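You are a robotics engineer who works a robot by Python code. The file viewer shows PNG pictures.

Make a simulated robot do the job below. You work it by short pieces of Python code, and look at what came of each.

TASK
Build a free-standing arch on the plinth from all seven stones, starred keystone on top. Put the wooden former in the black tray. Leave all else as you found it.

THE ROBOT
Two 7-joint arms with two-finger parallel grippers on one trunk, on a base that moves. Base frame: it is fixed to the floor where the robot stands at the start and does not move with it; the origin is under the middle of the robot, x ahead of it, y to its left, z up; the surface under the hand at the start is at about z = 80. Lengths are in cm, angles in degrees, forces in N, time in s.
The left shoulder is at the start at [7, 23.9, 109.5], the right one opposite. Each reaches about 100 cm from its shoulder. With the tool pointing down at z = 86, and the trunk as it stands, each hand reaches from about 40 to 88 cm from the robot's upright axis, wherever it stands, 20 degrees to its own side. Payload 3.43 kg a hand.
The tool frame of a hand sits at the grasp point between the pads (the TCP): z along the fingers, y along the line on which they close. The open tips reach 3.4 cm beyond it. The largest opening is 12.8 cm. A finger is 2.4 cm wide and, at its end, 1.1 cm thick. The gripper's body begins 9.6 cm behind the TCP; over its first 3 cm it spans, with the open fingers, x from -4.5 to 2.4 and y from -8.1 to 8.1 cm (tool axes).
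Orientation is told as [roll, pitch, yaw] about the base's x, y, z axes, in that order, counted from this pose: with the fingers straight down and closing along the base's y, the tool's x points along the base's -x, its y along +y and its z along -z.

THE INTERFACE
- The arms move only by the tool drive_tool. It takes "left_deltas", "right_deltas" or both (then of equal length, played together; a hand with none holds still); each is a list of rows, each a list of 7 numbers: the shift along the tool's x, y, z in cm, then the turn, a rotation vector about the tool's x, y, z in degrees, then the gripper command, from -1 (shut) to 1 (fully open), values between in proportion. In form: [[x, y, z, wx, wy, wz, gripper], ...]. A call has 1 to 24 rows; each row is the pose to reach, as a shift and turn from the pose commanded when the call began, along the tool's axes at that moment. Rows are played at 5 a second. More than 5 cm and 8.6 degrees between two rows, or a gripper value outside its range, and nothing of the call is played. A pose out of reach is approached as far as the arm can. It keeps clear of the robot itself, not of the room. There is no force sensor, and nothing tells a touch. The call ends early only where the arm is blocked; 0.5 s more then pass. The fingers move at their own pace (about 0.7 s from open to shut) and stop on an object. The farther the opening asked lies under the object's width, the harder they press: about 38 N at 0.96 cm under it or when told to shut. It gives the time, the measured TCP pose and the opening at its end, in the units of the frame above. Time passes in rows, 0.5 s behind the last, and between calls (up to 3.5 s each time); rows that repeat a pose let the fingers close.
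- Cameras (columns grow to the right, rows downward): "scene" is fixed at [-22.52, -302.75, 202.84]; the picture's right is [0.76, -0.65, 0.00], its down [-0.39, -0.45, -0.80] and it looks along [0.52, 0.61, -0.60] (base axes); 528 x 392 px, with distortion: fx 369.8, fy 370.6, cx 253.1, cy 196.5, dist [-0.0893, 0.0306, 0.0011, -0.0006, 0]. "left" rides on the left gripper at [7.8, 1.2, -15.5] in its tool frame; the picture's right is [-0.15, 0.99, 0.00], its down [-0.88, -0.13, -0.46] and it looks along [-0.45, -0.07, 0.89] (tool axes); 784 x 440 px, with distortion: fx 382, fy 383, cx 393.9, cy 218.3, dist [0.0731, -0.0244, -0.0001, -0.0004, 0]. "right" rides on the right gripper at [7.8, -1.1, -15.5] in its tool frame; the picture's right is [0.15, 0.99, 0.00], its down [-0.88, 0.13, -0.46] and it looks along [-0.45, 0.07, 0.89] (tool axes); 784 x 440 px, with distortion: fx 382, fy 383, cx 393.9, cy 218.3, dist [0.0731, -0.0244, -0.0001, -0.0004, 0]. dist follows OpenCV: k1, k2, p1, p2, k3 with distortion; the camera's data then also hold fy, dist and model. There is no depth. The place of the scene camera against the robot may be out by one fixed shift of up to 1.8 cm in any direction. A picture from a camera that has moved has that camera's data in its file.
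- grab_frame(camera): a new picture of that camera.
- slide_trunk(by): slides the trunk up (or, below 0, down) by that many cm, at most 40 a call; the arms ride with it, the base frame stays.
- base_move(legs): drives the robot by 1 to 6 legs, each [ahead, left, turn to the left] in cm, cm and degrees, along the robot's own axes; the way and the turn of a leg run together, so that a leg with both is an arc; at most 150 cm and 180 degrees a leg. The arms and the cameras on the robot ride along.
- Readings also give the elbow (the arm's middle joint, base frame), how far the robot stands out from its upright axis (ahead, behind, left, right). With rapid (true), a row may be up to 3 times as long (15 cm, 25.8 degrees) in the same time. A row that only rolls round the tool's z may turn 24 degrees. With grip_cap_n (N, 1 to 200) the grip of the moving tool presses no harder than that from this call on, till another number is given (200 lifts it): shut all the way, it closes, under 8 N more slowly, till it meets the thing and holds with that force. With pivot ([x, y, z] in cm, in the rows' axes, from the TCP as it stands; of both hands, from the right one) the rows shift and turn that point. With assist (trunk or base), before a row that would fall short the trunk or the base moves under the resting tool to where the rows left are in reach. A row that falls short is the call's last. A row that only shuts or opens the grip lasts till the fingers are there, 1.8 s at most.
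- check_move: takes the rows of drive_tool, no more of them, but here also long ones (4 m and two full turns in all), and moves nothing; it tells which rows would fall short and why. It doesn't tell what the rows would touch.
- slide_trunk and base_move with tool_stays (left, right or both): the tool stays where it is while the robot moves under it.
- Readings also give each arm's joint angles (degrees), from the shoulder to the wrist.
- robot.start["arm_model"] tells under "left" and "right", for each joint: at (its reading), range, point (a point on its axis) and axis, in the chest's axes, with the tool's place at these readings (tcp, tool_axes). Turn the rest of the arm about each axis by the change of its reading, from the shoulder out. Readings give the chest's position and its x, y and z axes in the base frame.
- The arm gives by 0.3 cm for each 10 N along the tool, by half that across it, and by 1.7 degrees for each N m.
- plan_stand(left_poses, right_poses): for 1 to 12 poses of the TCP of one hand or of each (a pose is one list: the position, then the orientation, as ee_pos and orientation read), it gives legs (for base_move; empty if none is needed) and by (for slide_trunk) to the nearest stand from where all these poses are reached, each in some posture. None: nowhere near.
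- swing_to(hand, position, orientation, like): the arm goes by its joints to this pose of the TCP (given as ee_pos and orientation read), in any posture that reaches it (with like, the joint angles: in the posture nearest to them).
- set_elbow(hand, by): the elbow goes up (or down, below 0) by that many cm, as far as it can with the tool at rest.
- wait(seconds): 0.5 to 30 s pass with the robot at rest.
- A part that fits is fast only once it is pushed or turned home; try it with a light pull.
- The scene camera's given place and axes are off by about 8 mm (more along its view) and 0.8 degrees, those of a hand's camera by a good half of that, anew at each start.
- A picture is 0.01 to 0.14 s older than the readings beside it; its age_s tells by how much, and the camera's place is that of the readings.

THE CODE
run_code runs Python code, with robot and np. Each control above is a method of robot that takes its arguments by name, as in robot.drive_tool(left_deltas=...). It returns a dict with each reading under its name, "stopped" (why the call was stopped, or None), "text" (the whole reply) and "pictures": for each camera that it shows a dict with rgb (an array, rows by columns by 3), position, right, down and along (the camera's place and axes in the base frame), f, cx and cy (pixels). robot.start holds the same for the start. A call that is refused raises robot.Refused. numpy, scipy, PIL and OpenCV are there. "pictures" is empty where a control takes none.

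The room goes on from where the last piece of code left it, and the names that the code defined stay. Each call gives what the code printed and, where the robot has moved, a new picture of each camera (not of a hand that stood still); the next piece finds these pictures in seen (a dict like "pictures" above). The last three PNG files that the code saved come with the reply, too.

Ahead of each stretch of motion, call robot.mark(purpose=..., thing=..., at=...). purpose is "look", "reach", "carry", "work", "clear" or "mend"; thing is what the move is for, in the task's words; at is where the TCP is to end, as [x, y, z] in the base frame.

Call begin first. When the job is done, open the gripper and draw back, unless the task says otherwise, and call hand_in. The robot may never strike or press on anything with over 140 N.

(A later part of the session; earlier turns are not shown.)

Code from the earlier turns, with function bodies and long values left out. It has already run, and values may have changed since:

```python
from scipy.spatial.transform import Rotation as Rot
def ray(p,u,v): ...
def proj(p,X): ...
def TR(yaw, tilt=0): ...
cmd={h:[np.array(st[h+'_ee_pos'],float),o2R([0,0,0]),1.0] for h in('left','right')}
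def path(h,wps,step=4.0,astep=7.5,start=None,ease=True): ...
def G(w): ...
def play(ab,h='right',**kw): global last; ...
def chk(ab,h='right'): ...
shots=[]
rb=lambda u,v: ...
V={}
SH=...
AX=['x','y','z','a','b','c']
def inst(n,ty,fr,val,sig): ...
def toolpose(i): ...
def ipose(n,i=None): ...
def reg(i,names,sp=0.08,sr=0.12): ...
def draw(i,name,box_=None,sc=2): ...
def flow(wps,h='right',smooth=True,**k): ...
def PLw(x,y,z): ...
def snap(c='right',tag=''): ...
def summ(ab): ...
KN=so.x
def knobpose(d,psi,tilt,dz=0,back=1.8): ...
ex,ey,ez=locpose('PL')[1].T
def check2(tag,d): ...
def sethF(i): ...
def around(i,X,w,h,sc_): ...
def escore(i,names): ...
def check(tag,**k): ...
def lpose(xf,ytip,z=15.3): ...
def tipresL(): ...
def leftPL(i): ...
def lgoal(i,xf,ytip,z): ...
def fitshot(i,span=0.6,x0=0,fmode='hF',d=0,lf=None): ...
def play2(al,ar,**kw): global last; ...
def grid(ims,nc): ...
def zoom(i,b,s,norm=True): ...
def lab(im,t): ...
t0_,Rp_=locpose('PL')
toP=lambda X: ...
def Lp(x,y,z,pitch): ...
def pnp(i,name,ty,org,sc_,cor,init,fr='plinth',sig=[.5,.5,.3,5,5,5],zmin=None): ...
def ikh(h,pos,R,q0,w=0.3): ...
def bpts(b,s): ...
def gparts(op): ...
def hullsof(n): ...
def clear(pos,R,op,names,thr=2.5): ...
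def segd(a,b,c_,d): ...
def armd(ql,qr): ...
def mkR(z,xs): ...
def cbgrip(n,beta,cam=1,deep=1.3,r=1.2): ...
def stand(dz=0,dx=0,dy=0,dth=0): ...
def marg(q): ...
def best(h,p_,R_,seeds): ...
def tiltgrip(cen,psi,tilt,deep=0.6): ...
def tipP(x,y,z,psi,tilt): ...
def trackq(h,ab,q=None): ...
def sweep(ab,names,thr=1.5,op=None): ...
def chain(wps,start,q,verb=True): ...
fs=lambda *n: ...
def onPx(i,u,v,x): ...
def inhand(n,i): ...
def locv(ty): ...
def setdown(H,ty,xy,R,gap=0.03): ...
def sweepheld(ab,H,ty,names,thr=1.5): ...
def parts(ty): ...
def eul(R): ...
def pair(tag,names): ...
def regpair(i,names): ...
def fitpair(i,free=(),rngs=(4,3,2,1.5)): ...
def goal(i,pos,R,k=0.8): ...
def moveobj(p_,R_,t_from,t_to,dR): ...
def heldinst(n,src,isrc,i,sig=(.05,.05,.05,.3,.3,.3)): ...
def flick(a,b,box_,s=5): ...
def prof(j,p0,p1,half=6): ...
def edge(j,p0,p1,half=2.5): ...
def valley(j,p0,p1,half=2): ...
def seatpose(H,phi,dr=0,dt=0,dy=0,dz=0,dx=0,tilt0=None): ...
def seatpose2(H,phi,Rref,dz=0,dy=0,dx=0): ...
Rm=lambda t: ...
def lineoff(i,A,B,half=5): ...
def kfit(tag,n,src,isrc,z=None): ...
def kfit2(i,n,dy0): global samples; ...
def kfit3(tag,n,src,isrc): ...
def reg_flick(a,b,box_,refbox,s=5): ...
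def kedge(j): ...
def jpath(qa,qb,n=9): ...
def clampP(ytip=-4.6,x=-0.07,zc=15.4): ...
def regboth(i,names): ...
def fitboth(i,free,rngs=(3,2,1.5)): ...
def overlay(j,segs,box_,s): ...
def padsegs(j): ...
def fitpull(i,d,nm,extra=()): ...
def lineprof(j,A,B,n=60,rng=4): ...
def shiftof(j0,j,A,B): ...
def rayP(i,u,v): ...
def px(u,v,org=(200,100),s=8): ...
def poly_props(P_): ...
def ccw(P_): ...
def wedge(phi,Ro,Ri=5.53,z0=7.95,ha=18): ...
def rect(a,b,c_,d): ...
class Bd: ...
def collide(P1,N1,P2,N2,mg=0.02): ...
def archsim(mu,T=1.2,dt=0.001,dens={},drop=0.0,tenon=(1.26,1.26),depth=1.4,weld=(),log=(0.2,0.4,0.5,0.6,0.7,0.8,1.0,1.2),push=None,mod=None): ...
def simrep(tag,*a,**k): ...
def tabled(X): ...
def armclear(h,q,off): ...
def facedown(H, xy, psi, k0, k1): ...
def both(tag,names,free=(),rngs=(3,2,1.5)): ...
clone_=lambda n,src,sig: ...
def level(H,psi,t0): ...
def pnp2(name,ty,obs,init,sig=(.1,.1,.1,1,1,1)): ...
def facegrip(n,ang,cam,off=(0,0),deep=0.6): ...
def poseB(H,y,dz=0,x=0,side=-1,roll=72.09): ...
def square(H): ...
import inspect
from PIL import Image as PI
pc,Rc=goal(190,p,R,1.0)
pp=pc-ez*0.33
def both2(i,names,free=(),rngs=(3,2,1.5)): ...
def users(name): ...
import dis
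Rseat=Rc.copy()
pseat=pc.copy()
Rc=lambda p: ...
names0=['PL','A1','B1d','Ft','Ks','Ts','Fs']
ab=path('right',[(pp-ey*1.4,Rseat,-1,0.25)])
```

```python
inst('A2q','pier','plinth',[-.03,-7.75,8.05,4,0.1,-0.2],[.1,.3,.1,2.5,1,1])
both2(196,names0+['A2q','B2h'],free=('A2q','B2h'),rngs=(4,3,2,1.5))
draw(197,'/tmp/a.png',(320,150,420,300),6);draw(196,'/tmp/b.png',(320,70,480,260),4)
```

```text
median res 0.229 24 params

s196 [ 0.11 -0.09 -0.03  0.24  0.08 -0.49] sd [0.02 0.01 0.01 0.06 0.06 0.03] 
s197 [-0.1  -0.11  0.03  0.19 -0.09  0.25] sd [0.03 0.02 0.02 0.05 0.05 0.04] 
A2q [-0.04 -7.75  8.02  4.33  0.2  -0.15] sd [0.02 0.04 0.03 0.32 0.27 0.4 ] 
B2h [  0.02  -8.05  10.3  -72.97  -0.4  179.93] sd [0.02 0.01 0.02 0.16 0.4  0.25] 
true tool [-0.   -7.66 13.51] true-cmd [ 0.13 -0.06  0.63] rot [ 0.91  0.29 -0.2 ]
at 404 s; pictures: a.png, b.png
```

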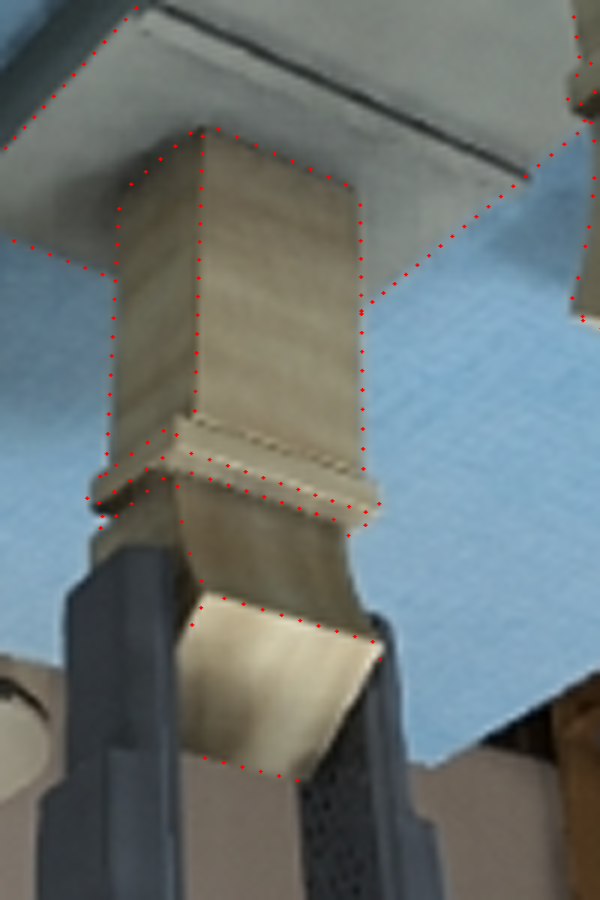

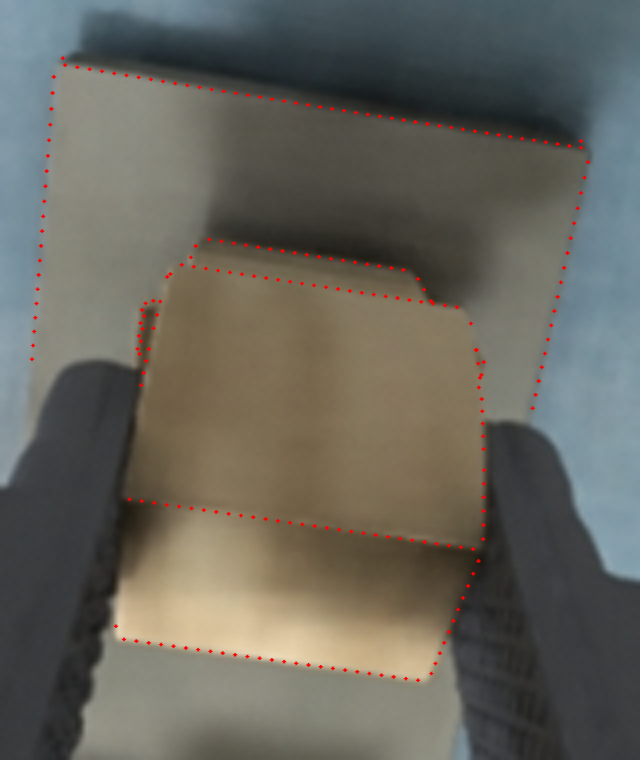

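```python
last=robot.wait(seconds=3)
snap('right','B2e held');snap('left','B2e held')
clone_('A2r','A2q',[.1,.3,.1,2.5,1,1]);clone_('B2i','B2h',[.2,.3,.2,1.5,1.5,1.5])
both2(198,names0+['A2r','B2i'],free=('A2r','B2i'),rngs=(3,2,1.5))
PI.fromarray(np.vstack([flick(197,199,(320,150,420,300),4)])).save('/tmp/a.png')
PI.fromarray(flick(196,198,(320,70,480,260),3)).save('/tmp/b.png')
```

```text
shot 198 B2e held
shot 199 B2e held
median res 0.217 24 params

s198 [ 0.12 -0.1  -0.04  0.24  0.14 -0.48] sd [0.02 0.01 0.01 0.06 0.07 0.03] 
s199 [-0.1  -0.11  0.03  0.18 -0.1   0.25] sd [0.03 0.02 0.02 0.05 0.05 0.04] 
A2r [-0.01 -7.75  7.97  4.41  0.43 -0.16] sd [0.02 0.05 0.04 0.4  0.29 0.47] 
B2i [  0.01  -8.09  10.27 -73.02  -0.46 179.92] sd [0.02 0.01 0.02 0.16 0.39 0.24] 
true tool [-0.01 -7.71 13.48] true-cmd [ 0.13 -0.11  0.61] rot [ 0.84  0.38 -0.17]
at 407 s; pictures: scene, a.png, b.png
```

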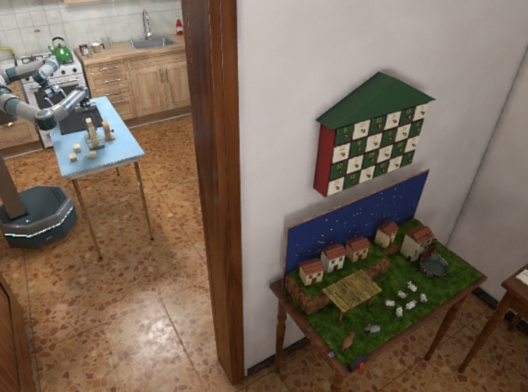

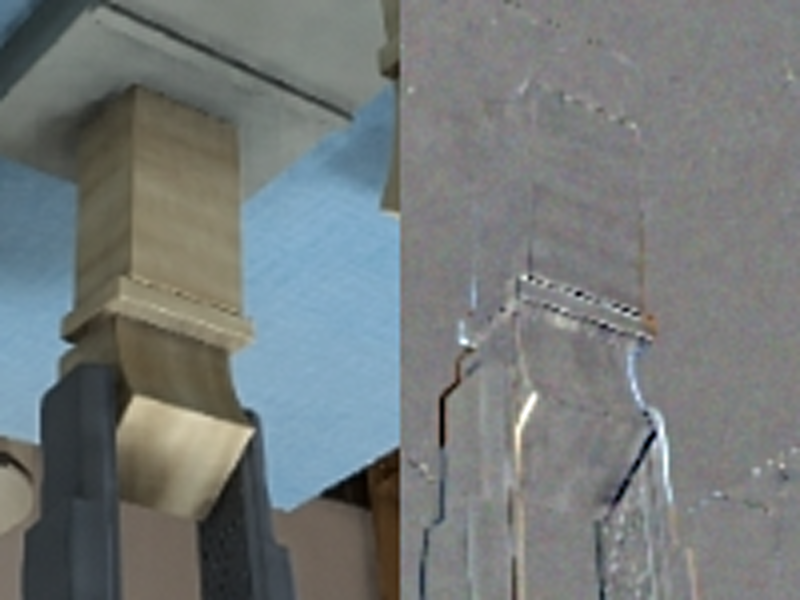

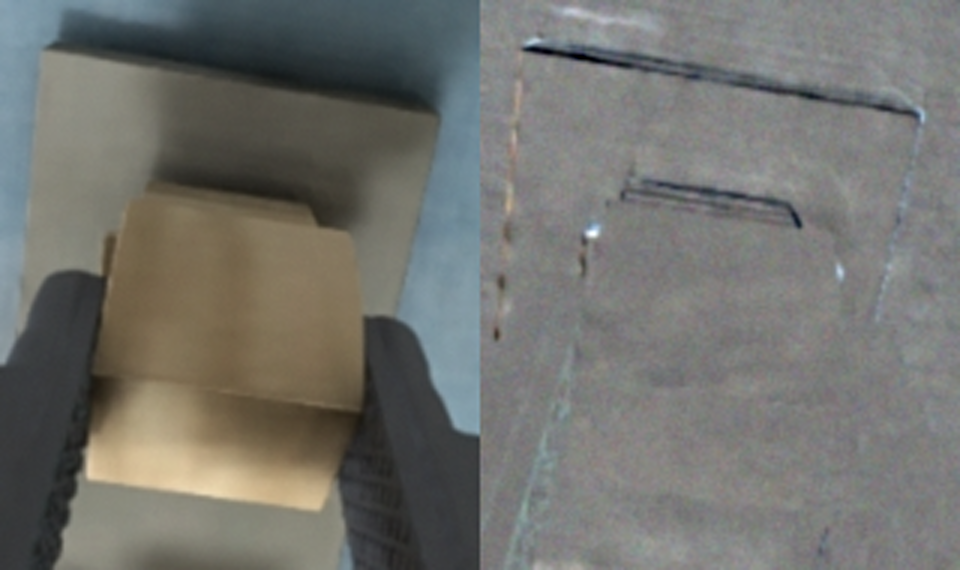

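```python
tgt=pseat+ez*0.08
robot.mark(purpose='carry',thing='lower wedge stone on the right pier',at=[float(v) for v in tgt])
ab=path('right',[(pp-ey*0.75+ez*0.05,Rseat,-1,0.25),(pseat-ey*0.5+ez*0.12,Rseat,-1,0.3),(tgt,Rseat,-1,0.3)])
play(ab)
inst('B2j','vous','plinth',[0,-6.9,10.25,-72.2,-0.2,179.9],[.2,.2,.2,1.5,1.5,1.5]);clone_('A2s','A2n',[.1,.15,.05,1.5,1,1])
i=both('B2 back',names0+['A2s','B2j'],free=('A2s','B2j'))
print([(k,round(V[k],2)) for k in SH['former']]);print(KN)
```

```text
right pos [ 40.54 -62.97  95.82] ori [-0.1, 3.9, 80.2] open 4.16 | err [-0.03 -0.27  0.16] [0.03 0.18 0.3 ] q [70.2, 74.5, -64.0, 115.9, -94.7, 101.3, 139.4] elb [12.74, -80.0, 114.9]
t 409.6 stopped None chest [-7.76, -15.92, 118.22] [-8.06, -15.4, -0.2]
shot 200 B2 back
shot 201 B2 back
median res 0.216 24 params

s200 [ 0.14 -0.17  0.01  0.4   0.12 -0.5 ] sd [0.02 0.01 0.01 0.06 0.07 0.02] 
s201 [-0.02 -0.01  0.21  0.16 -0.17  0.37] sd [0.03 0.02 0.02 0.05 0.05 0.04] 
A2s [-0.05 -7.26  7.97  0.69 -0.06  0.18] sd [0.01 0.01 0.02 0.14 0.21 0.29] 
B2j [ -0.04  -6.96  10.18 -72.6   -0.05 179.9 ] sd [0.02 0.01 0.02 0.18 0.35 0.25] 
true tool [-0.07 -6.56 13.41] true-cmd [ 0.07 -0.36  0.13] rot [ 0.33  0.29 -0.1 ]
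[('Df', np.float64(3.56)), ('Rf', np.float64(5.45)), ('zf', np.float64(7.96)), ('pw', np.float64(5.92)), ('fh', np.float64(0.44)), ('f0', np.float64(-2.99)), ('f1', np.float64(4.03)), ('fw', np.float64(6.23)), ('fa', np.float64(18.54)), ('zp', np.float64(6.71))]
[0.01 5.61 1.   4.74 3.6 ]
(mu, T=1.2, dt=0.001, dens={}, drop=0.0, tenon=(1.26, 1.26), depth=1.4, weld=(), log=(0.2, 0.4, 0.5, 0.6, 0.7, 0.8, 1.0, 1.2), push=None, mod=None)
(tag, *a, **k)
at 410 s; pictures: scene, right
```

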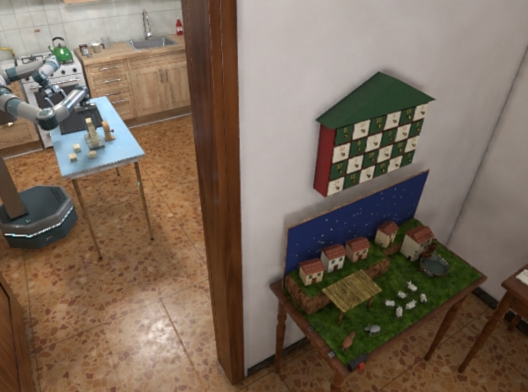

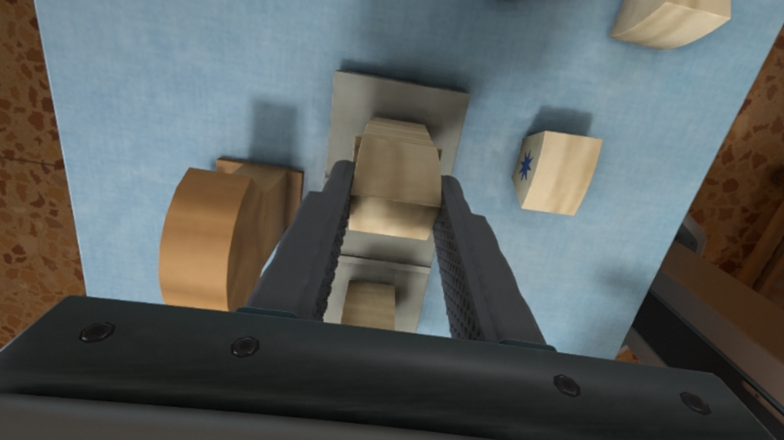

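```python
ims=[]
for m_,dr in((0.36,0.0),(0.36,0.05),(0.36,0.2),(0.40,0.2),(0.33,0.0)):
    muf=lambda a,b,m_=m_:(m_-0.004 if {a,b}=={'A2','B2'} else m_)
    ims.append(simrep('mu%.2f d%.2f'%(m_,dr),muf,T=1.2,drop=dr,log=(0.2,0.5,0.8,1.2)))
PI.fromarray(np.vstack(ims)).save('/tmp/a.png')
```

```text
mu0.36 d0.00 max pier tilt {'A1': 0.0, 'A2': 0.0} 5s
mu0.36 d0.05 max pier tilt {'A1': 0.0, 'A2': 0.0} 6s
mu0.36 d0.20 max pier tilt {'A1': 0.0, 'A2': 0.0} 6s
mu0.40 d0.20 max pier tilt {'A1': 0.0, 'A2': 0.0} 5s
mu0.33 d0.00 max pier tilt {'A1': 4.1, 'A2': 3.1} 4s
at 410 s; pictures: a.png
```

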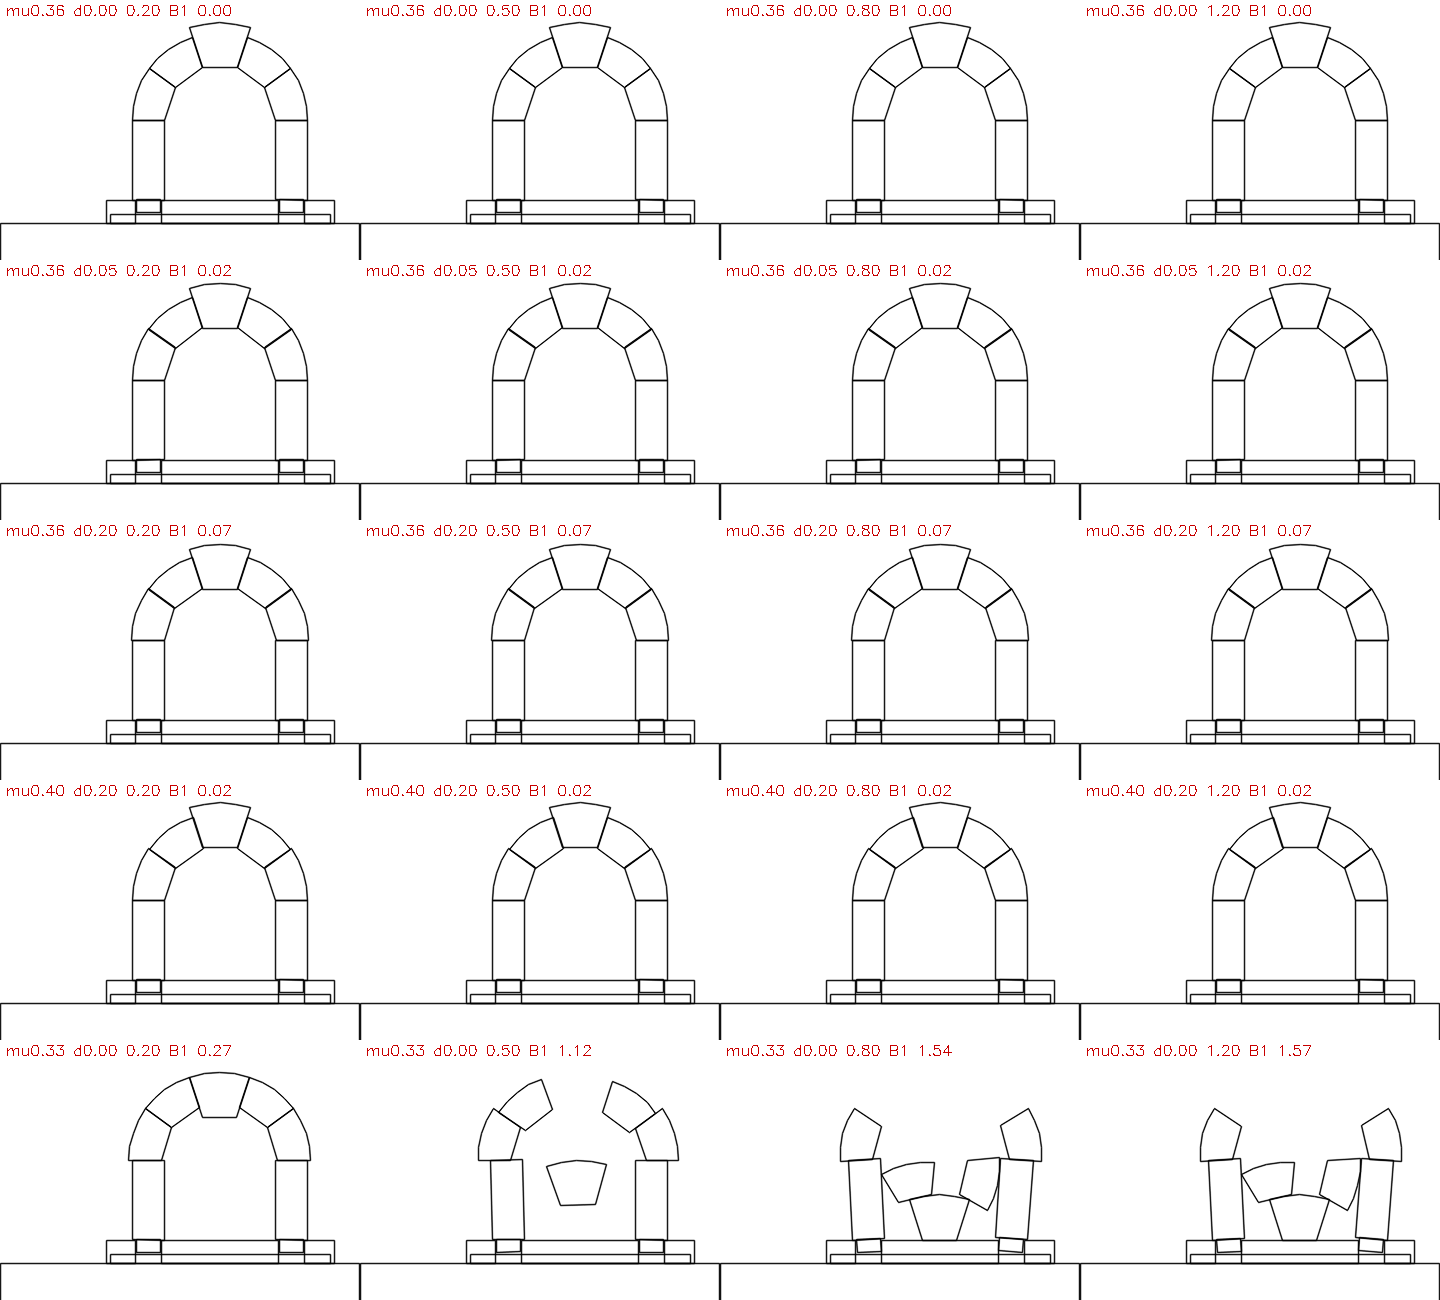

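```python
print([round(V['Ft.'+k],2) for k in AX], robot.start['arm_model']['right'].keys() if isinstance(robot.start['arm_model']['right'],dict) else '')
am=robot.start['arm_model']['right']
try: print([j['range'] for j in am['joints']])
except Exception as e: print(am)
cY=V['PL.c'];print(cY)
tF,RF=ipose('Ft');kc=tF+RF@np.array([4.17,0.01,5.61]);print(toP(kc))
RK=TR(cY+V['Ft.c'],-25)
pk=kc-RK[:,2]*1.8
q0=np.array(last['right_joint angles'])
p0,R0c,_=cmd['right']
st,q=chain([('up',(p0+ez*5.5,R0c)),('mid',(PLw(9,-6,19),TR(35,-12))),('pre',(pk-RK[:,2]*6,RK)),('grip',(pk,RK)),('lift',(pk+ez*2.7,RK)),('in',knobpose(0,cY,-25))],list(cmd['right']),q0)
for j,s in enumerate(shots):
    if j>=120 and s['cam']=='right': print(j,s.get('tag'),round(s['open'],2),toP(s['tp']).round(2))
```

```text
[np.float64(10.14), np.float64(-0.16), np.float64(-2.4), 0.0, 0.0, np.float64(-0.43)] dict_keys(['at', 'range', 'point', 'axis', 'slides', 'tcp', 'tool_axes'])
{'at': [1.33, 113.52, 15.86, 122.4, -61.22, 90.87, -144.36], 'range': [[-66.0, 170.0], [-23.0, 147.0], [-147.0, 147.0], [2.0, 144.0], [-164.0, 164.0], [-115.0, 115.0], [-172.0, 172.0]], 'point': [[6.61, -16.1, 0.09], [6.61, -23.71, 0.11], [6.47, -35.48, 5.26], [9.27, -62.6, 18.18], [19.66, -58.65, 19.97], [38.24, -45.29, 20.38], [38.27, -45.31, 14.88]], 'axis': [[0.0, -1.0, 0.0021], [-0.9996, 0.0, -0.0267], [-0.0107, -0.9161, 0.4008], [-0.2968, 0.3857, 0.8736], [0.8119, 0.5835, 0.0182], [-0.5835, 0.8121, -0.0056], [0.0058, -0.0028, -1.0]], 'slides': [False, False, False, False, False, False, False], 'tcp': [38.38, -45.36, -3.21], 'tool_axes': [[-1.0, -0.001, -0.0058], [-0.0009, 1.0, -0.0028], [0.0058, -0.0028, -1.0]]}
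-10.124081632968979
[14.31 -0.18  3.21]
  up        n 2 err 0.0 marg 7.0 [ 75.  73. -62. 114. -91. 108. 140.] [ 14. -80. 116.]
  mid       n 7 err 0.87 marg 0.0 [ 85.  59. -73.  88. -94. 115. 172.] [ 24. -75. 117.]
  pre       n 7 err 5.57 marg 0.0 [  87.   18. -147.    2.  -35.  113.  172.] [ 40. -51. 113.]
  grip      n 2 err 4.05 marg 0.0 [  82.   18. -147.    2.  -34.  110.  172.] [ 39. -51. 110.]
  lift      n 1 err 4.32 marg 0.0 [  84.   18. -147.    2.  -34.  113.  172.] [ 40. -51. 111.]
  in        n 3 err 12.6 marg 0.0 [  83.   20. -147.    6.  -34.  115.  172.] [ 39. -53. 111.]
121 C2 flush 4.16 [-0.08 -5.57 15.9 ]
123 above K 6.19 [-17.82  -5.8    8.17]
125 K gripped 4.17 [-16.08  -6.71   1.76]
127 K over 4.17 [-0.01 -1.44 20.87]
129 K low 4.17 [ 0.04 -1.15 18.63]
131 K lower 4.17 [-0.14 -1.3  18.35]
133 K lowest 4.17 [-0.07 -1.21 18.09]
135 K touch 4.17 [-0.08 -1.17 17.9 ]
137 K released 5.53 [ 1.25 -6.71 27.74]
140 pre knob 4.16 [ 7.09  0.22 11.81]
142 at knob 3.14 [ 5.01 -0.02  7.22]
144 narrow 2.78 [4.99 0.04 7.12]
146 clamped 2.78 [5.   0.03 7.1 ]
Traceback (most recent call last):
  File "code237", line 13, in <module>
    if j>=120 and s['cam']=='right': print(j,s.get('tag'),round(s['open'],2),toP(s['tp']).round(2))
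                                                                                 ~^^^^^^
KeyError: 'tp'
at 410 s; pictures: none, as the robot has not moved
```

```python
for tl in (25,20):
    RK=TR(cY+V['Ft.c']+180,tl);pk=kc-RK[:,2]*1.8
    print(tl)
    st,q=chain([('up',(p0+ez*5.5,R0c)),('mid',(PLw(9,-5,19),TR(130,12))),('pre',(pk-RK[:,2]*6,RK)),('grip',(pk,RK)),('lift',(pk+ez*2.7,RK)),('in',knobpose(0,cY+180,tl)),('out',(knobpose(0,cY+180,tl)[0]-RK[:,2]*6,RK)),('over',(PLw(0,-14,24),TR(110,10))),('Fs',(PLw(-16.7,-18.3,3),TR(75,0)))],list(cmd['right']),q0)
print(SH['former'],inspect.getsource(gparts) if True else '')
print([(j,s.get('tag'),round(s.get('open',0),2)) for j,s in enumerate(shots) if 140<=j<=180 and s['cam']=='right'])
```

```text
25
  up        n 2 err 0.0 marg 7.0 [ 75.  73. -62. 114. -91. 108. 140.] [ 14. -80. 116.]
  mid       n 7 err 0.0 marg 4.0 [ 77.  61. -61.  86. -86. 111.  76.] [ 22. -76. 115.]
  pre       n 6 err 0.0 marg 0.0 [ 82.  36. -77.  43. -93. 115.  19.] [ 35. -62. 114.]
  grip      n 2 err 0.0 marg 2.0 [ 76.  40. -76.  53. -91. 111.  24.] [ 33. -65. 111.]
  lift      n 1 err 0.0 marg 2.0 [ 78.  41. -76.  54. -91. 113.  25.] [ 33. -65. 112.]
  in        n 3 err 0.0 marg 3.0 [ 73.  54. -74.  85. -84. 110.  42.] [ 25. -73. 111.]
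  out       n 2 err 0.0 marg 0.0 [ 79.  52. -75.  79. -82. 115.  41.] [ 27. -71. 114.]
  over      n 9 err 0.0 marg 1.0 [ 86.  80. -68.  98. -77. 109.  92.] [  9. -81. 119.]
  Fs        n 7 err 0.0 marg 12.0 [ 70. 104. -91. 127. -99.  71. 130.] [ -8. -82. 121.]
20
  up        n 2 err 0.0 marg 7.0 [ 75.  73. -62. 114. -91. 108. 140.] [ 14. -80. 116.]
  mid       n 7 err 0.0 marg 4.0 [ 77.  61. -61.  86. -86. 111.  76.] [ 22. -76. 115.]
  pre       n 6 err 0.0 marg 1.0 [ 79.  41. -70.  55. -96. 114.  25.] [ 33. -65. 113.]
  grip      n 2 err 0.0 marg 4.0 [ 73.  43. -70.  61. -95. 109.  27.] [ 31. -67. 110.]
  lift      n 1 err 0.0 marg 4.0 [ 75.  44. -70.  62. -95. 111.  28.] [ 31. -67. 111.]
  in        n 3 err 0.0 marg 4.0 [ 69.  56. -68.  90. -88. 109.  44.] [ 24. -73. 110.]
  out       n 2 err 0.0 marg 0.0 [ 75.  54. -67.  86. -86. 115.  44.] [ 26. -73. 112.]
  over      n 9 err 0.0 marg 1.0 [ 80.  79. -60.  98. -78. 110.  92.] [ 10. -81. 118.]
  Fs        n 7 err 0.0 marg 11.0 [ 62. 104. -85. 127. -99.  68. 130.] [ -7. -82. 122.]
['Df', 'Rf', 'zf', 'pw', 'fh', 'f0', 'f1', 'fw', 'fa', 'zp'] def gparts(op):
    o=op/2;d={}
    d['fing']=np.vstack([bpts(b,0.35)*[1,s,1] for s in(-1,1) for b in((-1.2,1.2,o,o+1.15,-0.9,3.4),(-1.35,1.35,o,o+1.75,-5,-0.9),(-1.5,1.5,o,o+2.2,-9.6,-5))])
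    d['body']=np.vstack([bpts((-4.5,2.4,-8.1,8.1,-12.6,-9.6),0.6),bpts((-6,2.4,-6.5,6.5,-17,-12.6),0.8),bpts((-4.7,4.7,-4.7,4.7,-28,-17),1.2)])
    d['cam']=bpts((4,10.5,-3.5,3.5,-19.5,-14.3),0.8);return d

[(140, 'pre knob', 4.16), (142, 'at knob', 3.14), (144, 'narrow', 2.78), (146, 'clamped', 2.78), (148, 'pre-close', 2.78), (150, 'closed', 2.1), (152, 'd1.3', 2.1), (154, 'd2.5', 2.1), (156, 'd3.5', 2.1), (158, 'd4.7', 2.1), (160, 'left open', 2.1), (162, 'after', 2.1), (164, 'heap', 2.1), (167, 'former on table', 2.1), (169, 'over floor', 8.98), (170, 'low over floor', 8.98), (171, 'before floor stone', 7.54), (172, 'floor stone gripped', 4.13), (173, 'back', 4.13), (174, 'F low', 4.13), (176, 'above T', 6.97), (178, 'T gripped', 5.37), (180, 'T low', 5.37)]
at 410 s; pictures: none, as the robot has not moved
```

```python
RK=TR(cY+V['Ft.c']+180,20);pk=kc-RK[:,2]*1.8
pset=p0+ey*0.10+ex*0.02-ez*0.06
ab0=[(pset+ez*0.06,R0c,-1),(pset,R0c,-1),(pset,R0c,-1),(pset,R0c,G(6.2))]
sv=list(cmd['right']);cmd['right']=list(ab0[-1])
ab1=flow([(pset+ez*4.5,R0c,G(6.2),2.3),(PLw(8,-5.5,19),TR(115,8),G(5.5)),(PLw(16,-1.5,14),TR(155,17),G(4.5)),(pk-RK[:,2]*5,RK,G(4.2),3)])
cmd['right']=sv
sweep(ab1,['A1','B1d','A2s','B2j','Ft','PL'],1.5);print(len(ab1));chk(ab0[-1:]+ab1);summ(ab1)
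```

```text
clearances {'fing/B2j': (0.72, 2), 'fing/Ft': (1.04, 13)}
17
every row is in reach
n 17 end q [ 78.  41. -71.  56. -95. 113.  25.] maxerr 0.0 elbow end [ 33. -66. 112.] lowest [ 33. -66. 112.]
at 410 s; pictures: scene
```

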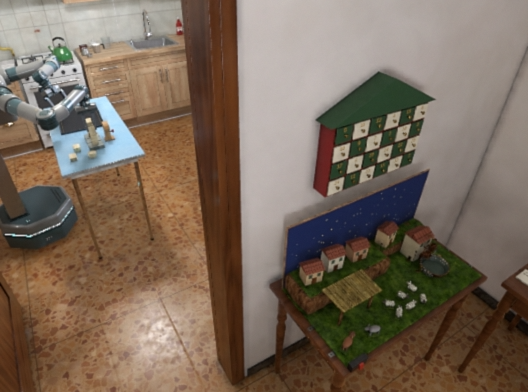

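```python
robot.mark(purpose='carry',thing='lower wedge stone on the right pier',at=[float(v) for v in pset])
play(ab0)
robot.mark(purpose='reach',thing='wooden former',at=[float(v) for v in ab1[-1][0]])
play(ab1)
inst('B2k','vous','plinth',[0,-6.87,10.17,-72.1,0,179.9],[.2,.2,.1,1,1,1.5]);clone_('A2t','A2n',[.1,.15,.05,1.5,1,1]);clone_('Fu','Ft',[.2,.2,.02,0,0,1.5])
names=['PL','A1','B1d','Fu','Ks','Ts','Fs','A2t','B2k']
i=both('pre knob 2',names,free=('A2t','B2k','Fu'))
draw(i,'/tmp/a.png',(150,0,650,400),2)
```

```text
right pos [ 40.51 -62.89  95.63] ori [0.0, 3.9, 80.2] open 6.15 | err [-0.1  -0.29  0.03] [0.05 0.28 0.3 ] q [70.1, 74.3, -64.0, 115.7, -94.7, 101.3, 139.4] elb [13.0, -80.04, 114.92]
t 410.6 stopped None chest [-7.76, -15.91, 118.22] [-8.06, -15.4, -0.2]
right pos [ 58.31 -59.95  92.12] ori [0.2, -20.2, 169.9] open 4.2 | err [ 0.17 -0.22  0.14] [-0.15  0.23  0.52] q [83.3, 42.7, -82.5, 57.5, -87.3, 108.0, 26.0] elb [32.18, -66.33, 115.12]
t 414.6 stopped None chest [-7.61, -15.78, 118.6] [-8.06, -15.4, -0.2]
shot 202 pre knob 2
shot 203 pre knob 2
median res 0.18 28 params

s202 [ 0.32 -0.16  0.16  0.19 -0.14  0.61] sd [0.08 0.05 0.03 0.14 0.2  0.16] 
s203 [-0.05 -0.01  0.22  0.16 -0.2   0.4 ] sd [0.03 0.02 0.03 0.06 0.06 0.04] 
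A2t [-0.05 -7.27  7.97  0.61  0.23 -0.44] sd [0.04 0.06 0.04 0.39 0.35 0.51] 
B2k [ -0.04  -6.93  10.17 -72.11   0.26 180.54] sd [0.07 0.09 0.06 0.56 0.49 0.7 ] 
Fu [10.15 -0.16 -2.37  0.    0.    0.06] sd [0.03 0.03 0.02 0.   0.   0.26] 
true tool [17.05 -0.31  9.92] true-cmd [ 0.42 -0.12  0.32] rot [0.1  0.05 1.04]
at 415 s; pictures: scene, right, a.png
```

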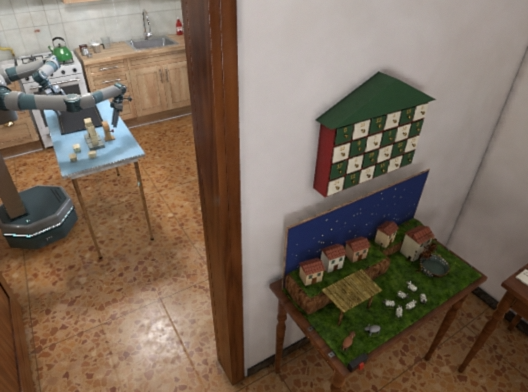

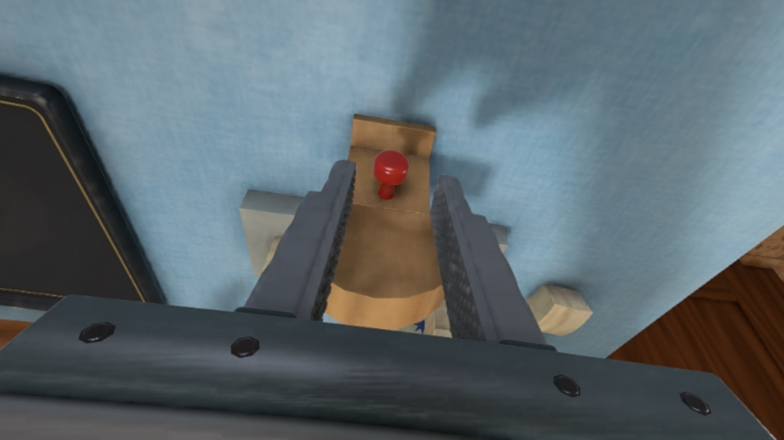

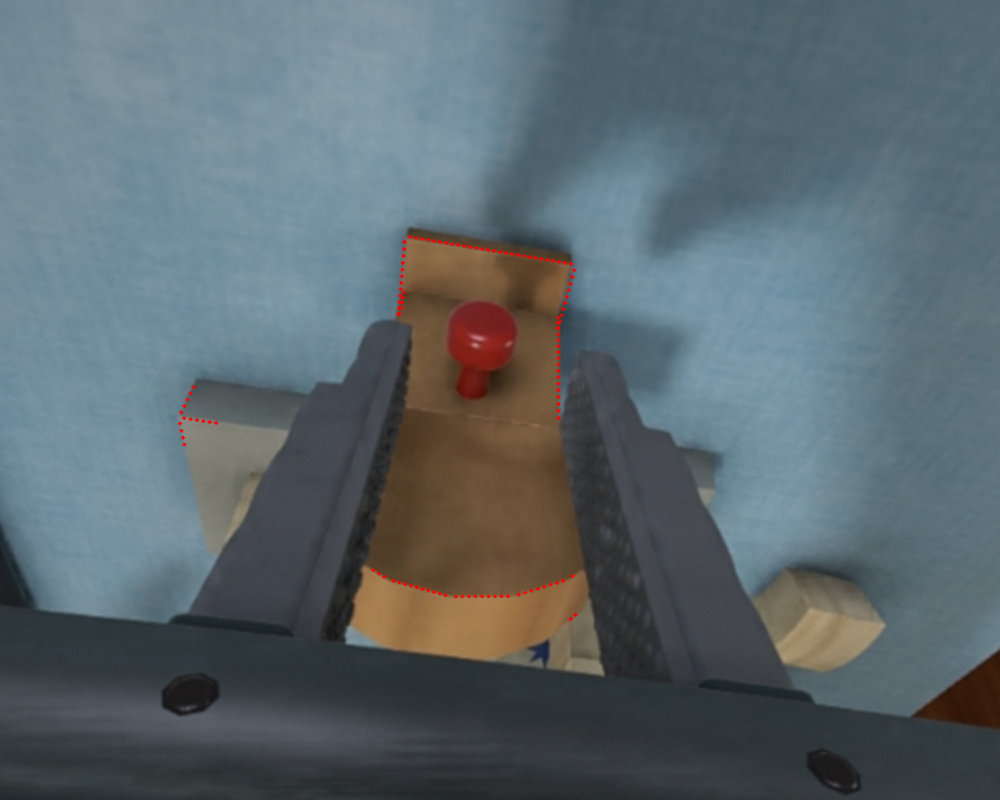

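```python
tF,RF=ipose('Fu');kc=tF+RF@np.array([4.17,0.01,5.61])
tp,tR=toolpose(202);print('knob in tool',tR.T@(kc-tp))
RK=TR(cY+180,20);pk=kc-RK[:,2]*1.8
pg,Rg=goal(202,pk,RK,0.9)
robot.mark(purpose='reach',thing='wooden former',at=[float(v) for v in pg])
ab=flow([(pg-Rg[:,2]*1.2,Rg,G(3.6),2.0),(pg,Rg,G(3.2),1.2)])
play(ab)
i=both('at knob 2',names,free=('Fu',))
tp,tR=toolpose(i);tF,RF=ipose('Fu');kc=tF+RF@np.array([4.17,0.01,5.61]);print('knob in tool',tR.T@(kc-tp))
draw(i,'/tmp/a.png',(150,0,650,400),2)
```

```text
knob in tool [-0.27 -0.19  7.22]
right pos [ 56.17 -59.45  87.22] ori [0.2, -20.3, 169.1] open 3.2 | err [ 0.05 -0.24  0.2 ] [-0.03  0.36  0.23] q [78.7, 45.0, -82.5, 62.9, -87.4, 103.6, 29.2] elb [30.72, -67.49, 112.66]
t 416.2 stopped None chest [-7.62, -15.79, 118.6] [-8.06, -15.4, -0.2]
shot 204 at knob 2
shot 205 at knob 2
median res 0.167 16 params

s204 [ 0.04  0.04  0.19  0.02 -0.4  -0.17] sd [0.04 0.05 0.06 0.15 0.2  0.11] 
s205 [-0.07 -0.    0.24  0.18 -0.21  0.42] sd [0.03 0.02 0.03 0.05 0.05 0.04] 
Fu [10.24 -0.22 -2.41  0.    0.   -0.5 ] sd [0.03 0.03 0.02 0.   0.   0.24] 
true tool [14.65 -0.24  5.01] true-cmd [ 0.09 -0.21  0.36] rot [ 0.11 -0.05  0.16]
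knob in tool [0.39 0.   1.78]
at 416 s; pictures: scene, right, a.png
```

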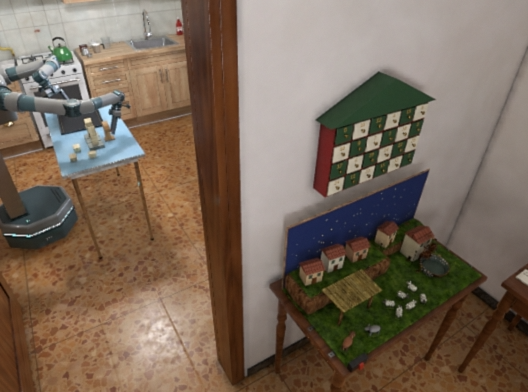

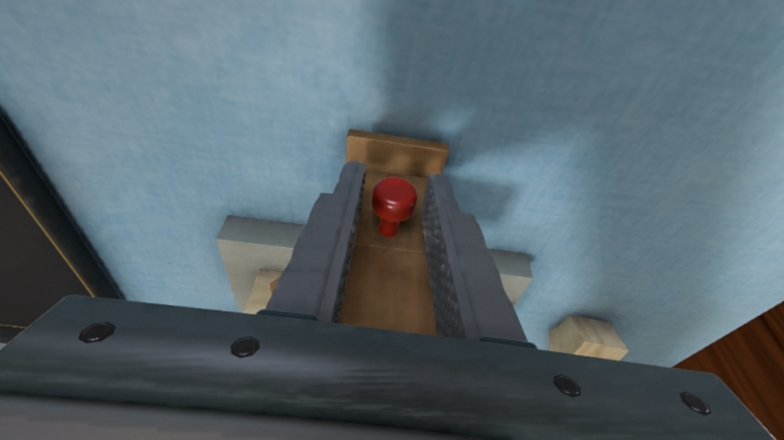

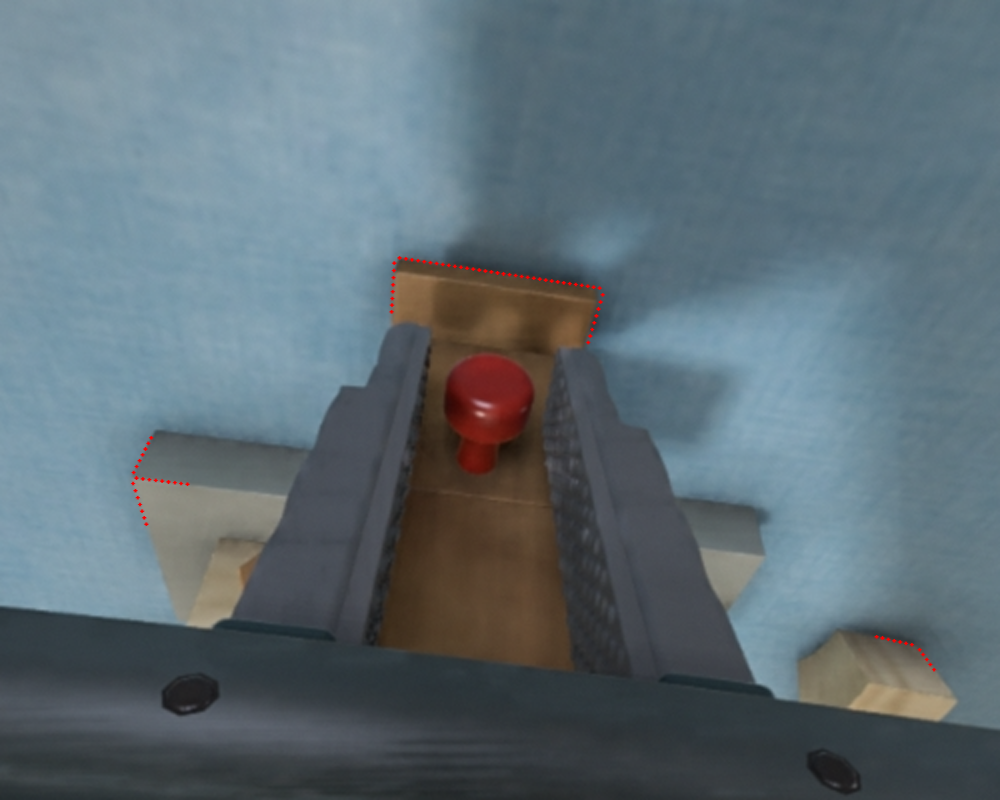

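```python
p1,R1,_=cmd['right']
robot.mark(purpose='reach',thing='wooden former',at=[float(v) for v in p1])
play([(p1,R1,-1)],grip_cap_n=38)
tg=p1+ez*3.15-ex*5.2+ey*0.2
robot.mark(purpose='carry',thing='wooden former back under the arch',at=[float(v) for v in tg])
ab=flow([(p1+ez*3.2-ex*0.5,R1,-1,1.6),(tg,R1,-1,1.6)])
play(ab)
inst('Fv','former','plinth',[5.0,0,0.75,0,0,-0.3],[.3,.3,.3,1.5,2.5,1.5])
names=['PL','A1','B1d','Fv','Ks','Ts','Fs','A2t','B2k']
i=both('former over rails',names,free=('Fv',),rngs=(6,4,3,2,1.5))
draw(i,'/tmp/a.png',(150,50,650,400),2);draw(i+1,'/tmp/b.png',(300,30,520,290),4)
```

```text
right pos [ 56.17 -59.43  87.21] ori [0.2, -20.3, 169.1] open 2.09 | err [ 0.05 -0.22  0.19] [-0.03  0.36  0.23] q [78.6, 45.0, -82.5, 62.9, -87.4, 103.6, 29.2] elb [30.72, -67.49, 112.66]
t 416.7 stopped None chest [-7.62, -15.79, 118.6] [-8.06, -15.4, -0.2]
right pos [ 50.93 -58.27  90.22] ori [0.2, -20.1, 169.3] open 2.09 | err [-0.11 -0.17  0.05] [-0.07  0.16  0.43] q [79.0, 52.7, -80.8, 80.0, -84.4, 105.0, 39.0] elb [27.15, -71.85, 113.77]
t 418.8 stopped None chest [-7.62, -15.81, 118.6] [-8.06, -15.4, -0.2]
shot 206 former over rails
shot 207 former over rails
median res 0.188 18 params

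s206 [ 0.02 -0.11  0.    0.09 -0.44 -0.06] sd [0.02 0.02 0.02 0.07 0.11 0.05] 
s207 [-0.07  0.01  0.23  0.16 -0.22  0.42] sd [0.03 0.02 0.03 0.05 0.05 0.04] 
Fv [ 4.98 -0.08  0.7   0.24 -1.11 -0.38] sd [0.03 0.02 0.02 0.2  0.26 0.22] 
true tool [ 9.22 -0.04  7.96] true-cmd [-0.14 -0.2   0.17] rot [ 0.18 -0.16  0.4 ]
at 419 s; pictures: scene, right, a.png, b.png
```

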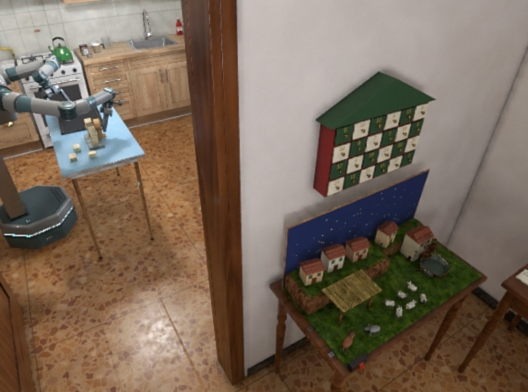

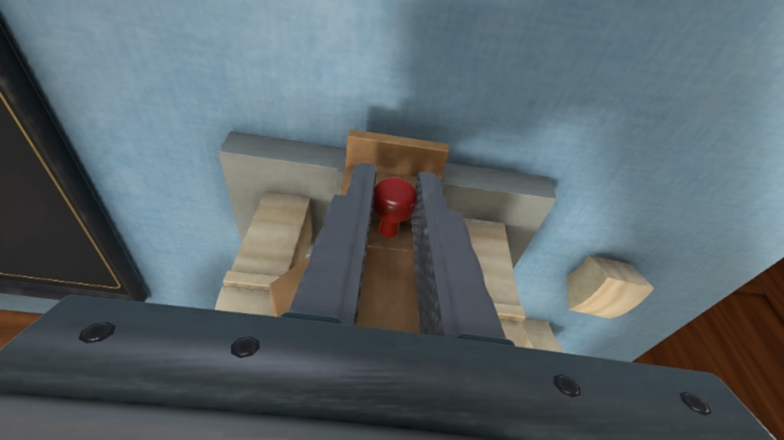

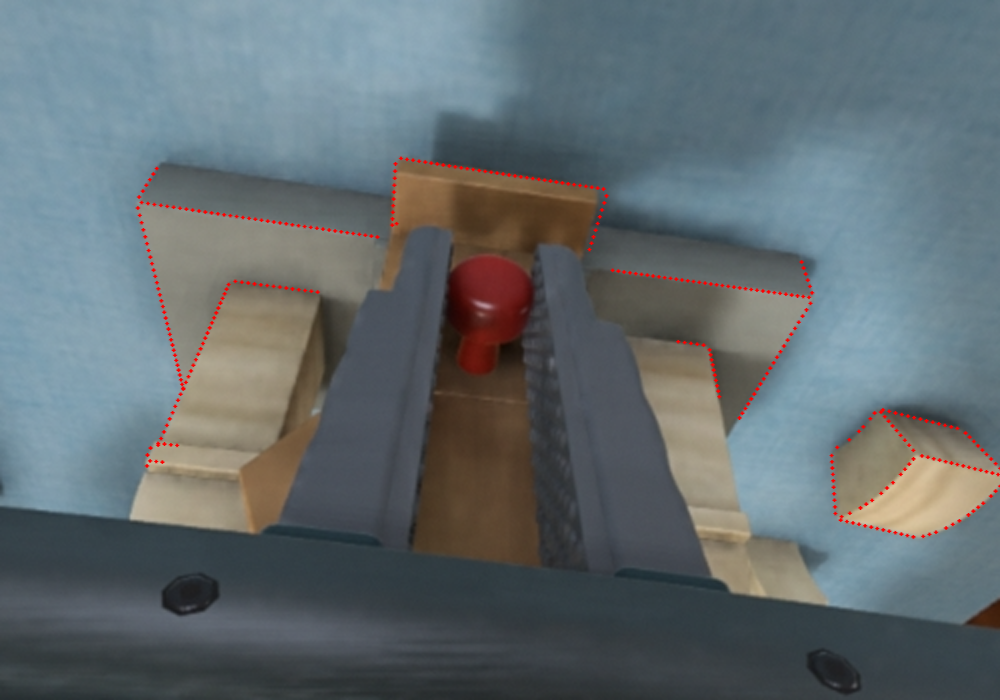

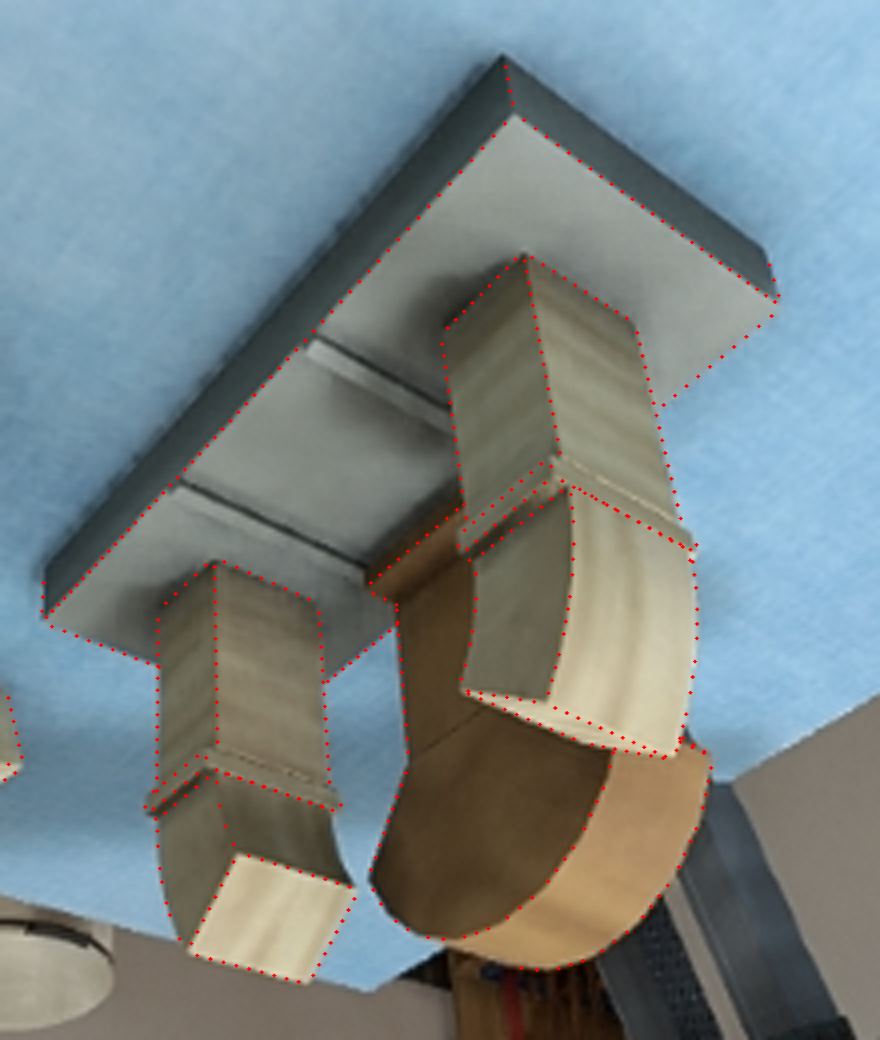

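```python
HF=inhand('Fv',206)
def poseF(H,d,y=0,z=0.03,pitch=0):
    Rf_=Rp_@Rot.from_euler('y',pitch,degrees=True).as_matrix();R_=Rf_@H[1].T;return PLw(d,y,z)-R_@H[0],R_
pg,Rg=goal(206,*poseF(HF,4.5,-0.01,0.08),1.0)
print((pg-cmd['right'][0])@Rp_,np.degrees(Rot.from_matrix(Rg@cmd['right'][1].T).as_rotvec())@Rp_)
robot.mark(purpose='carry',thing='wooden former back under the arch',at=[float(v) for v in pg])
ab=path('right',[(pg+ez*0.4+ex*0.15,Rg,-1,0.5),(pg,Rg,-1,0.25)])
play(ab)
inst('Fw','former','plinth',[4.5,0,0.08,0,0,0],[.3,.3,.3,1.5,2.5,1.5])
names=['PL','A1','B1d','Fw','Ks','Ts','Fs','A2t','B2k']
i=both('former in rails',names,free=('Fw',),rngs=(3,2,1.5))
draw(i+1,'/tmp/b.png',(300,30,520,290),4)
```

```text
[-0.34  0.12 -0.71] [-0.23  1.12  0.37]
right pos [ 50.78 -58.03  89.96] ori [0.1, -21.2, 169.5] open 2.09 | err [ 0.05 -0.11  0.5 ] [0.26 0.09 0.22] q [78.7, 52.2, -81.0, 79.1, -84.0, 105.5, 38.5] elb [27.1, -71.67, 113.45]
t 419.6 stopped None chest [-7.65, -15.78, 118.62] [-8.05, -15.4, -0.2]
shot 208 former in rails
shot 209 former in rails
median res 0.179 18 params

s208 [ 0.02 -0.08  0.09  0.16 -0.29 -0.  ] sd [0.02 0.02 0.02 0.07 0.11 0.05] 
s209 [-0.07  0.    0.23  0.16 -0.22  0.42] sd [0.03 0.02 0.03 0.05 0.05 0.04] 
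Fw [ 4.61  0.01  0.42  0.4   0.4  -0.17] sd [0.03 0.02 0.02 0.23 0.28 0.23] 
true tool [9.04 0.05 7.62] true-cmd [ 0.02 -0.24  0.53] rot [ 0.49 -0.08  0.22]
at 420 s; pictures: scene, right, b.png
```

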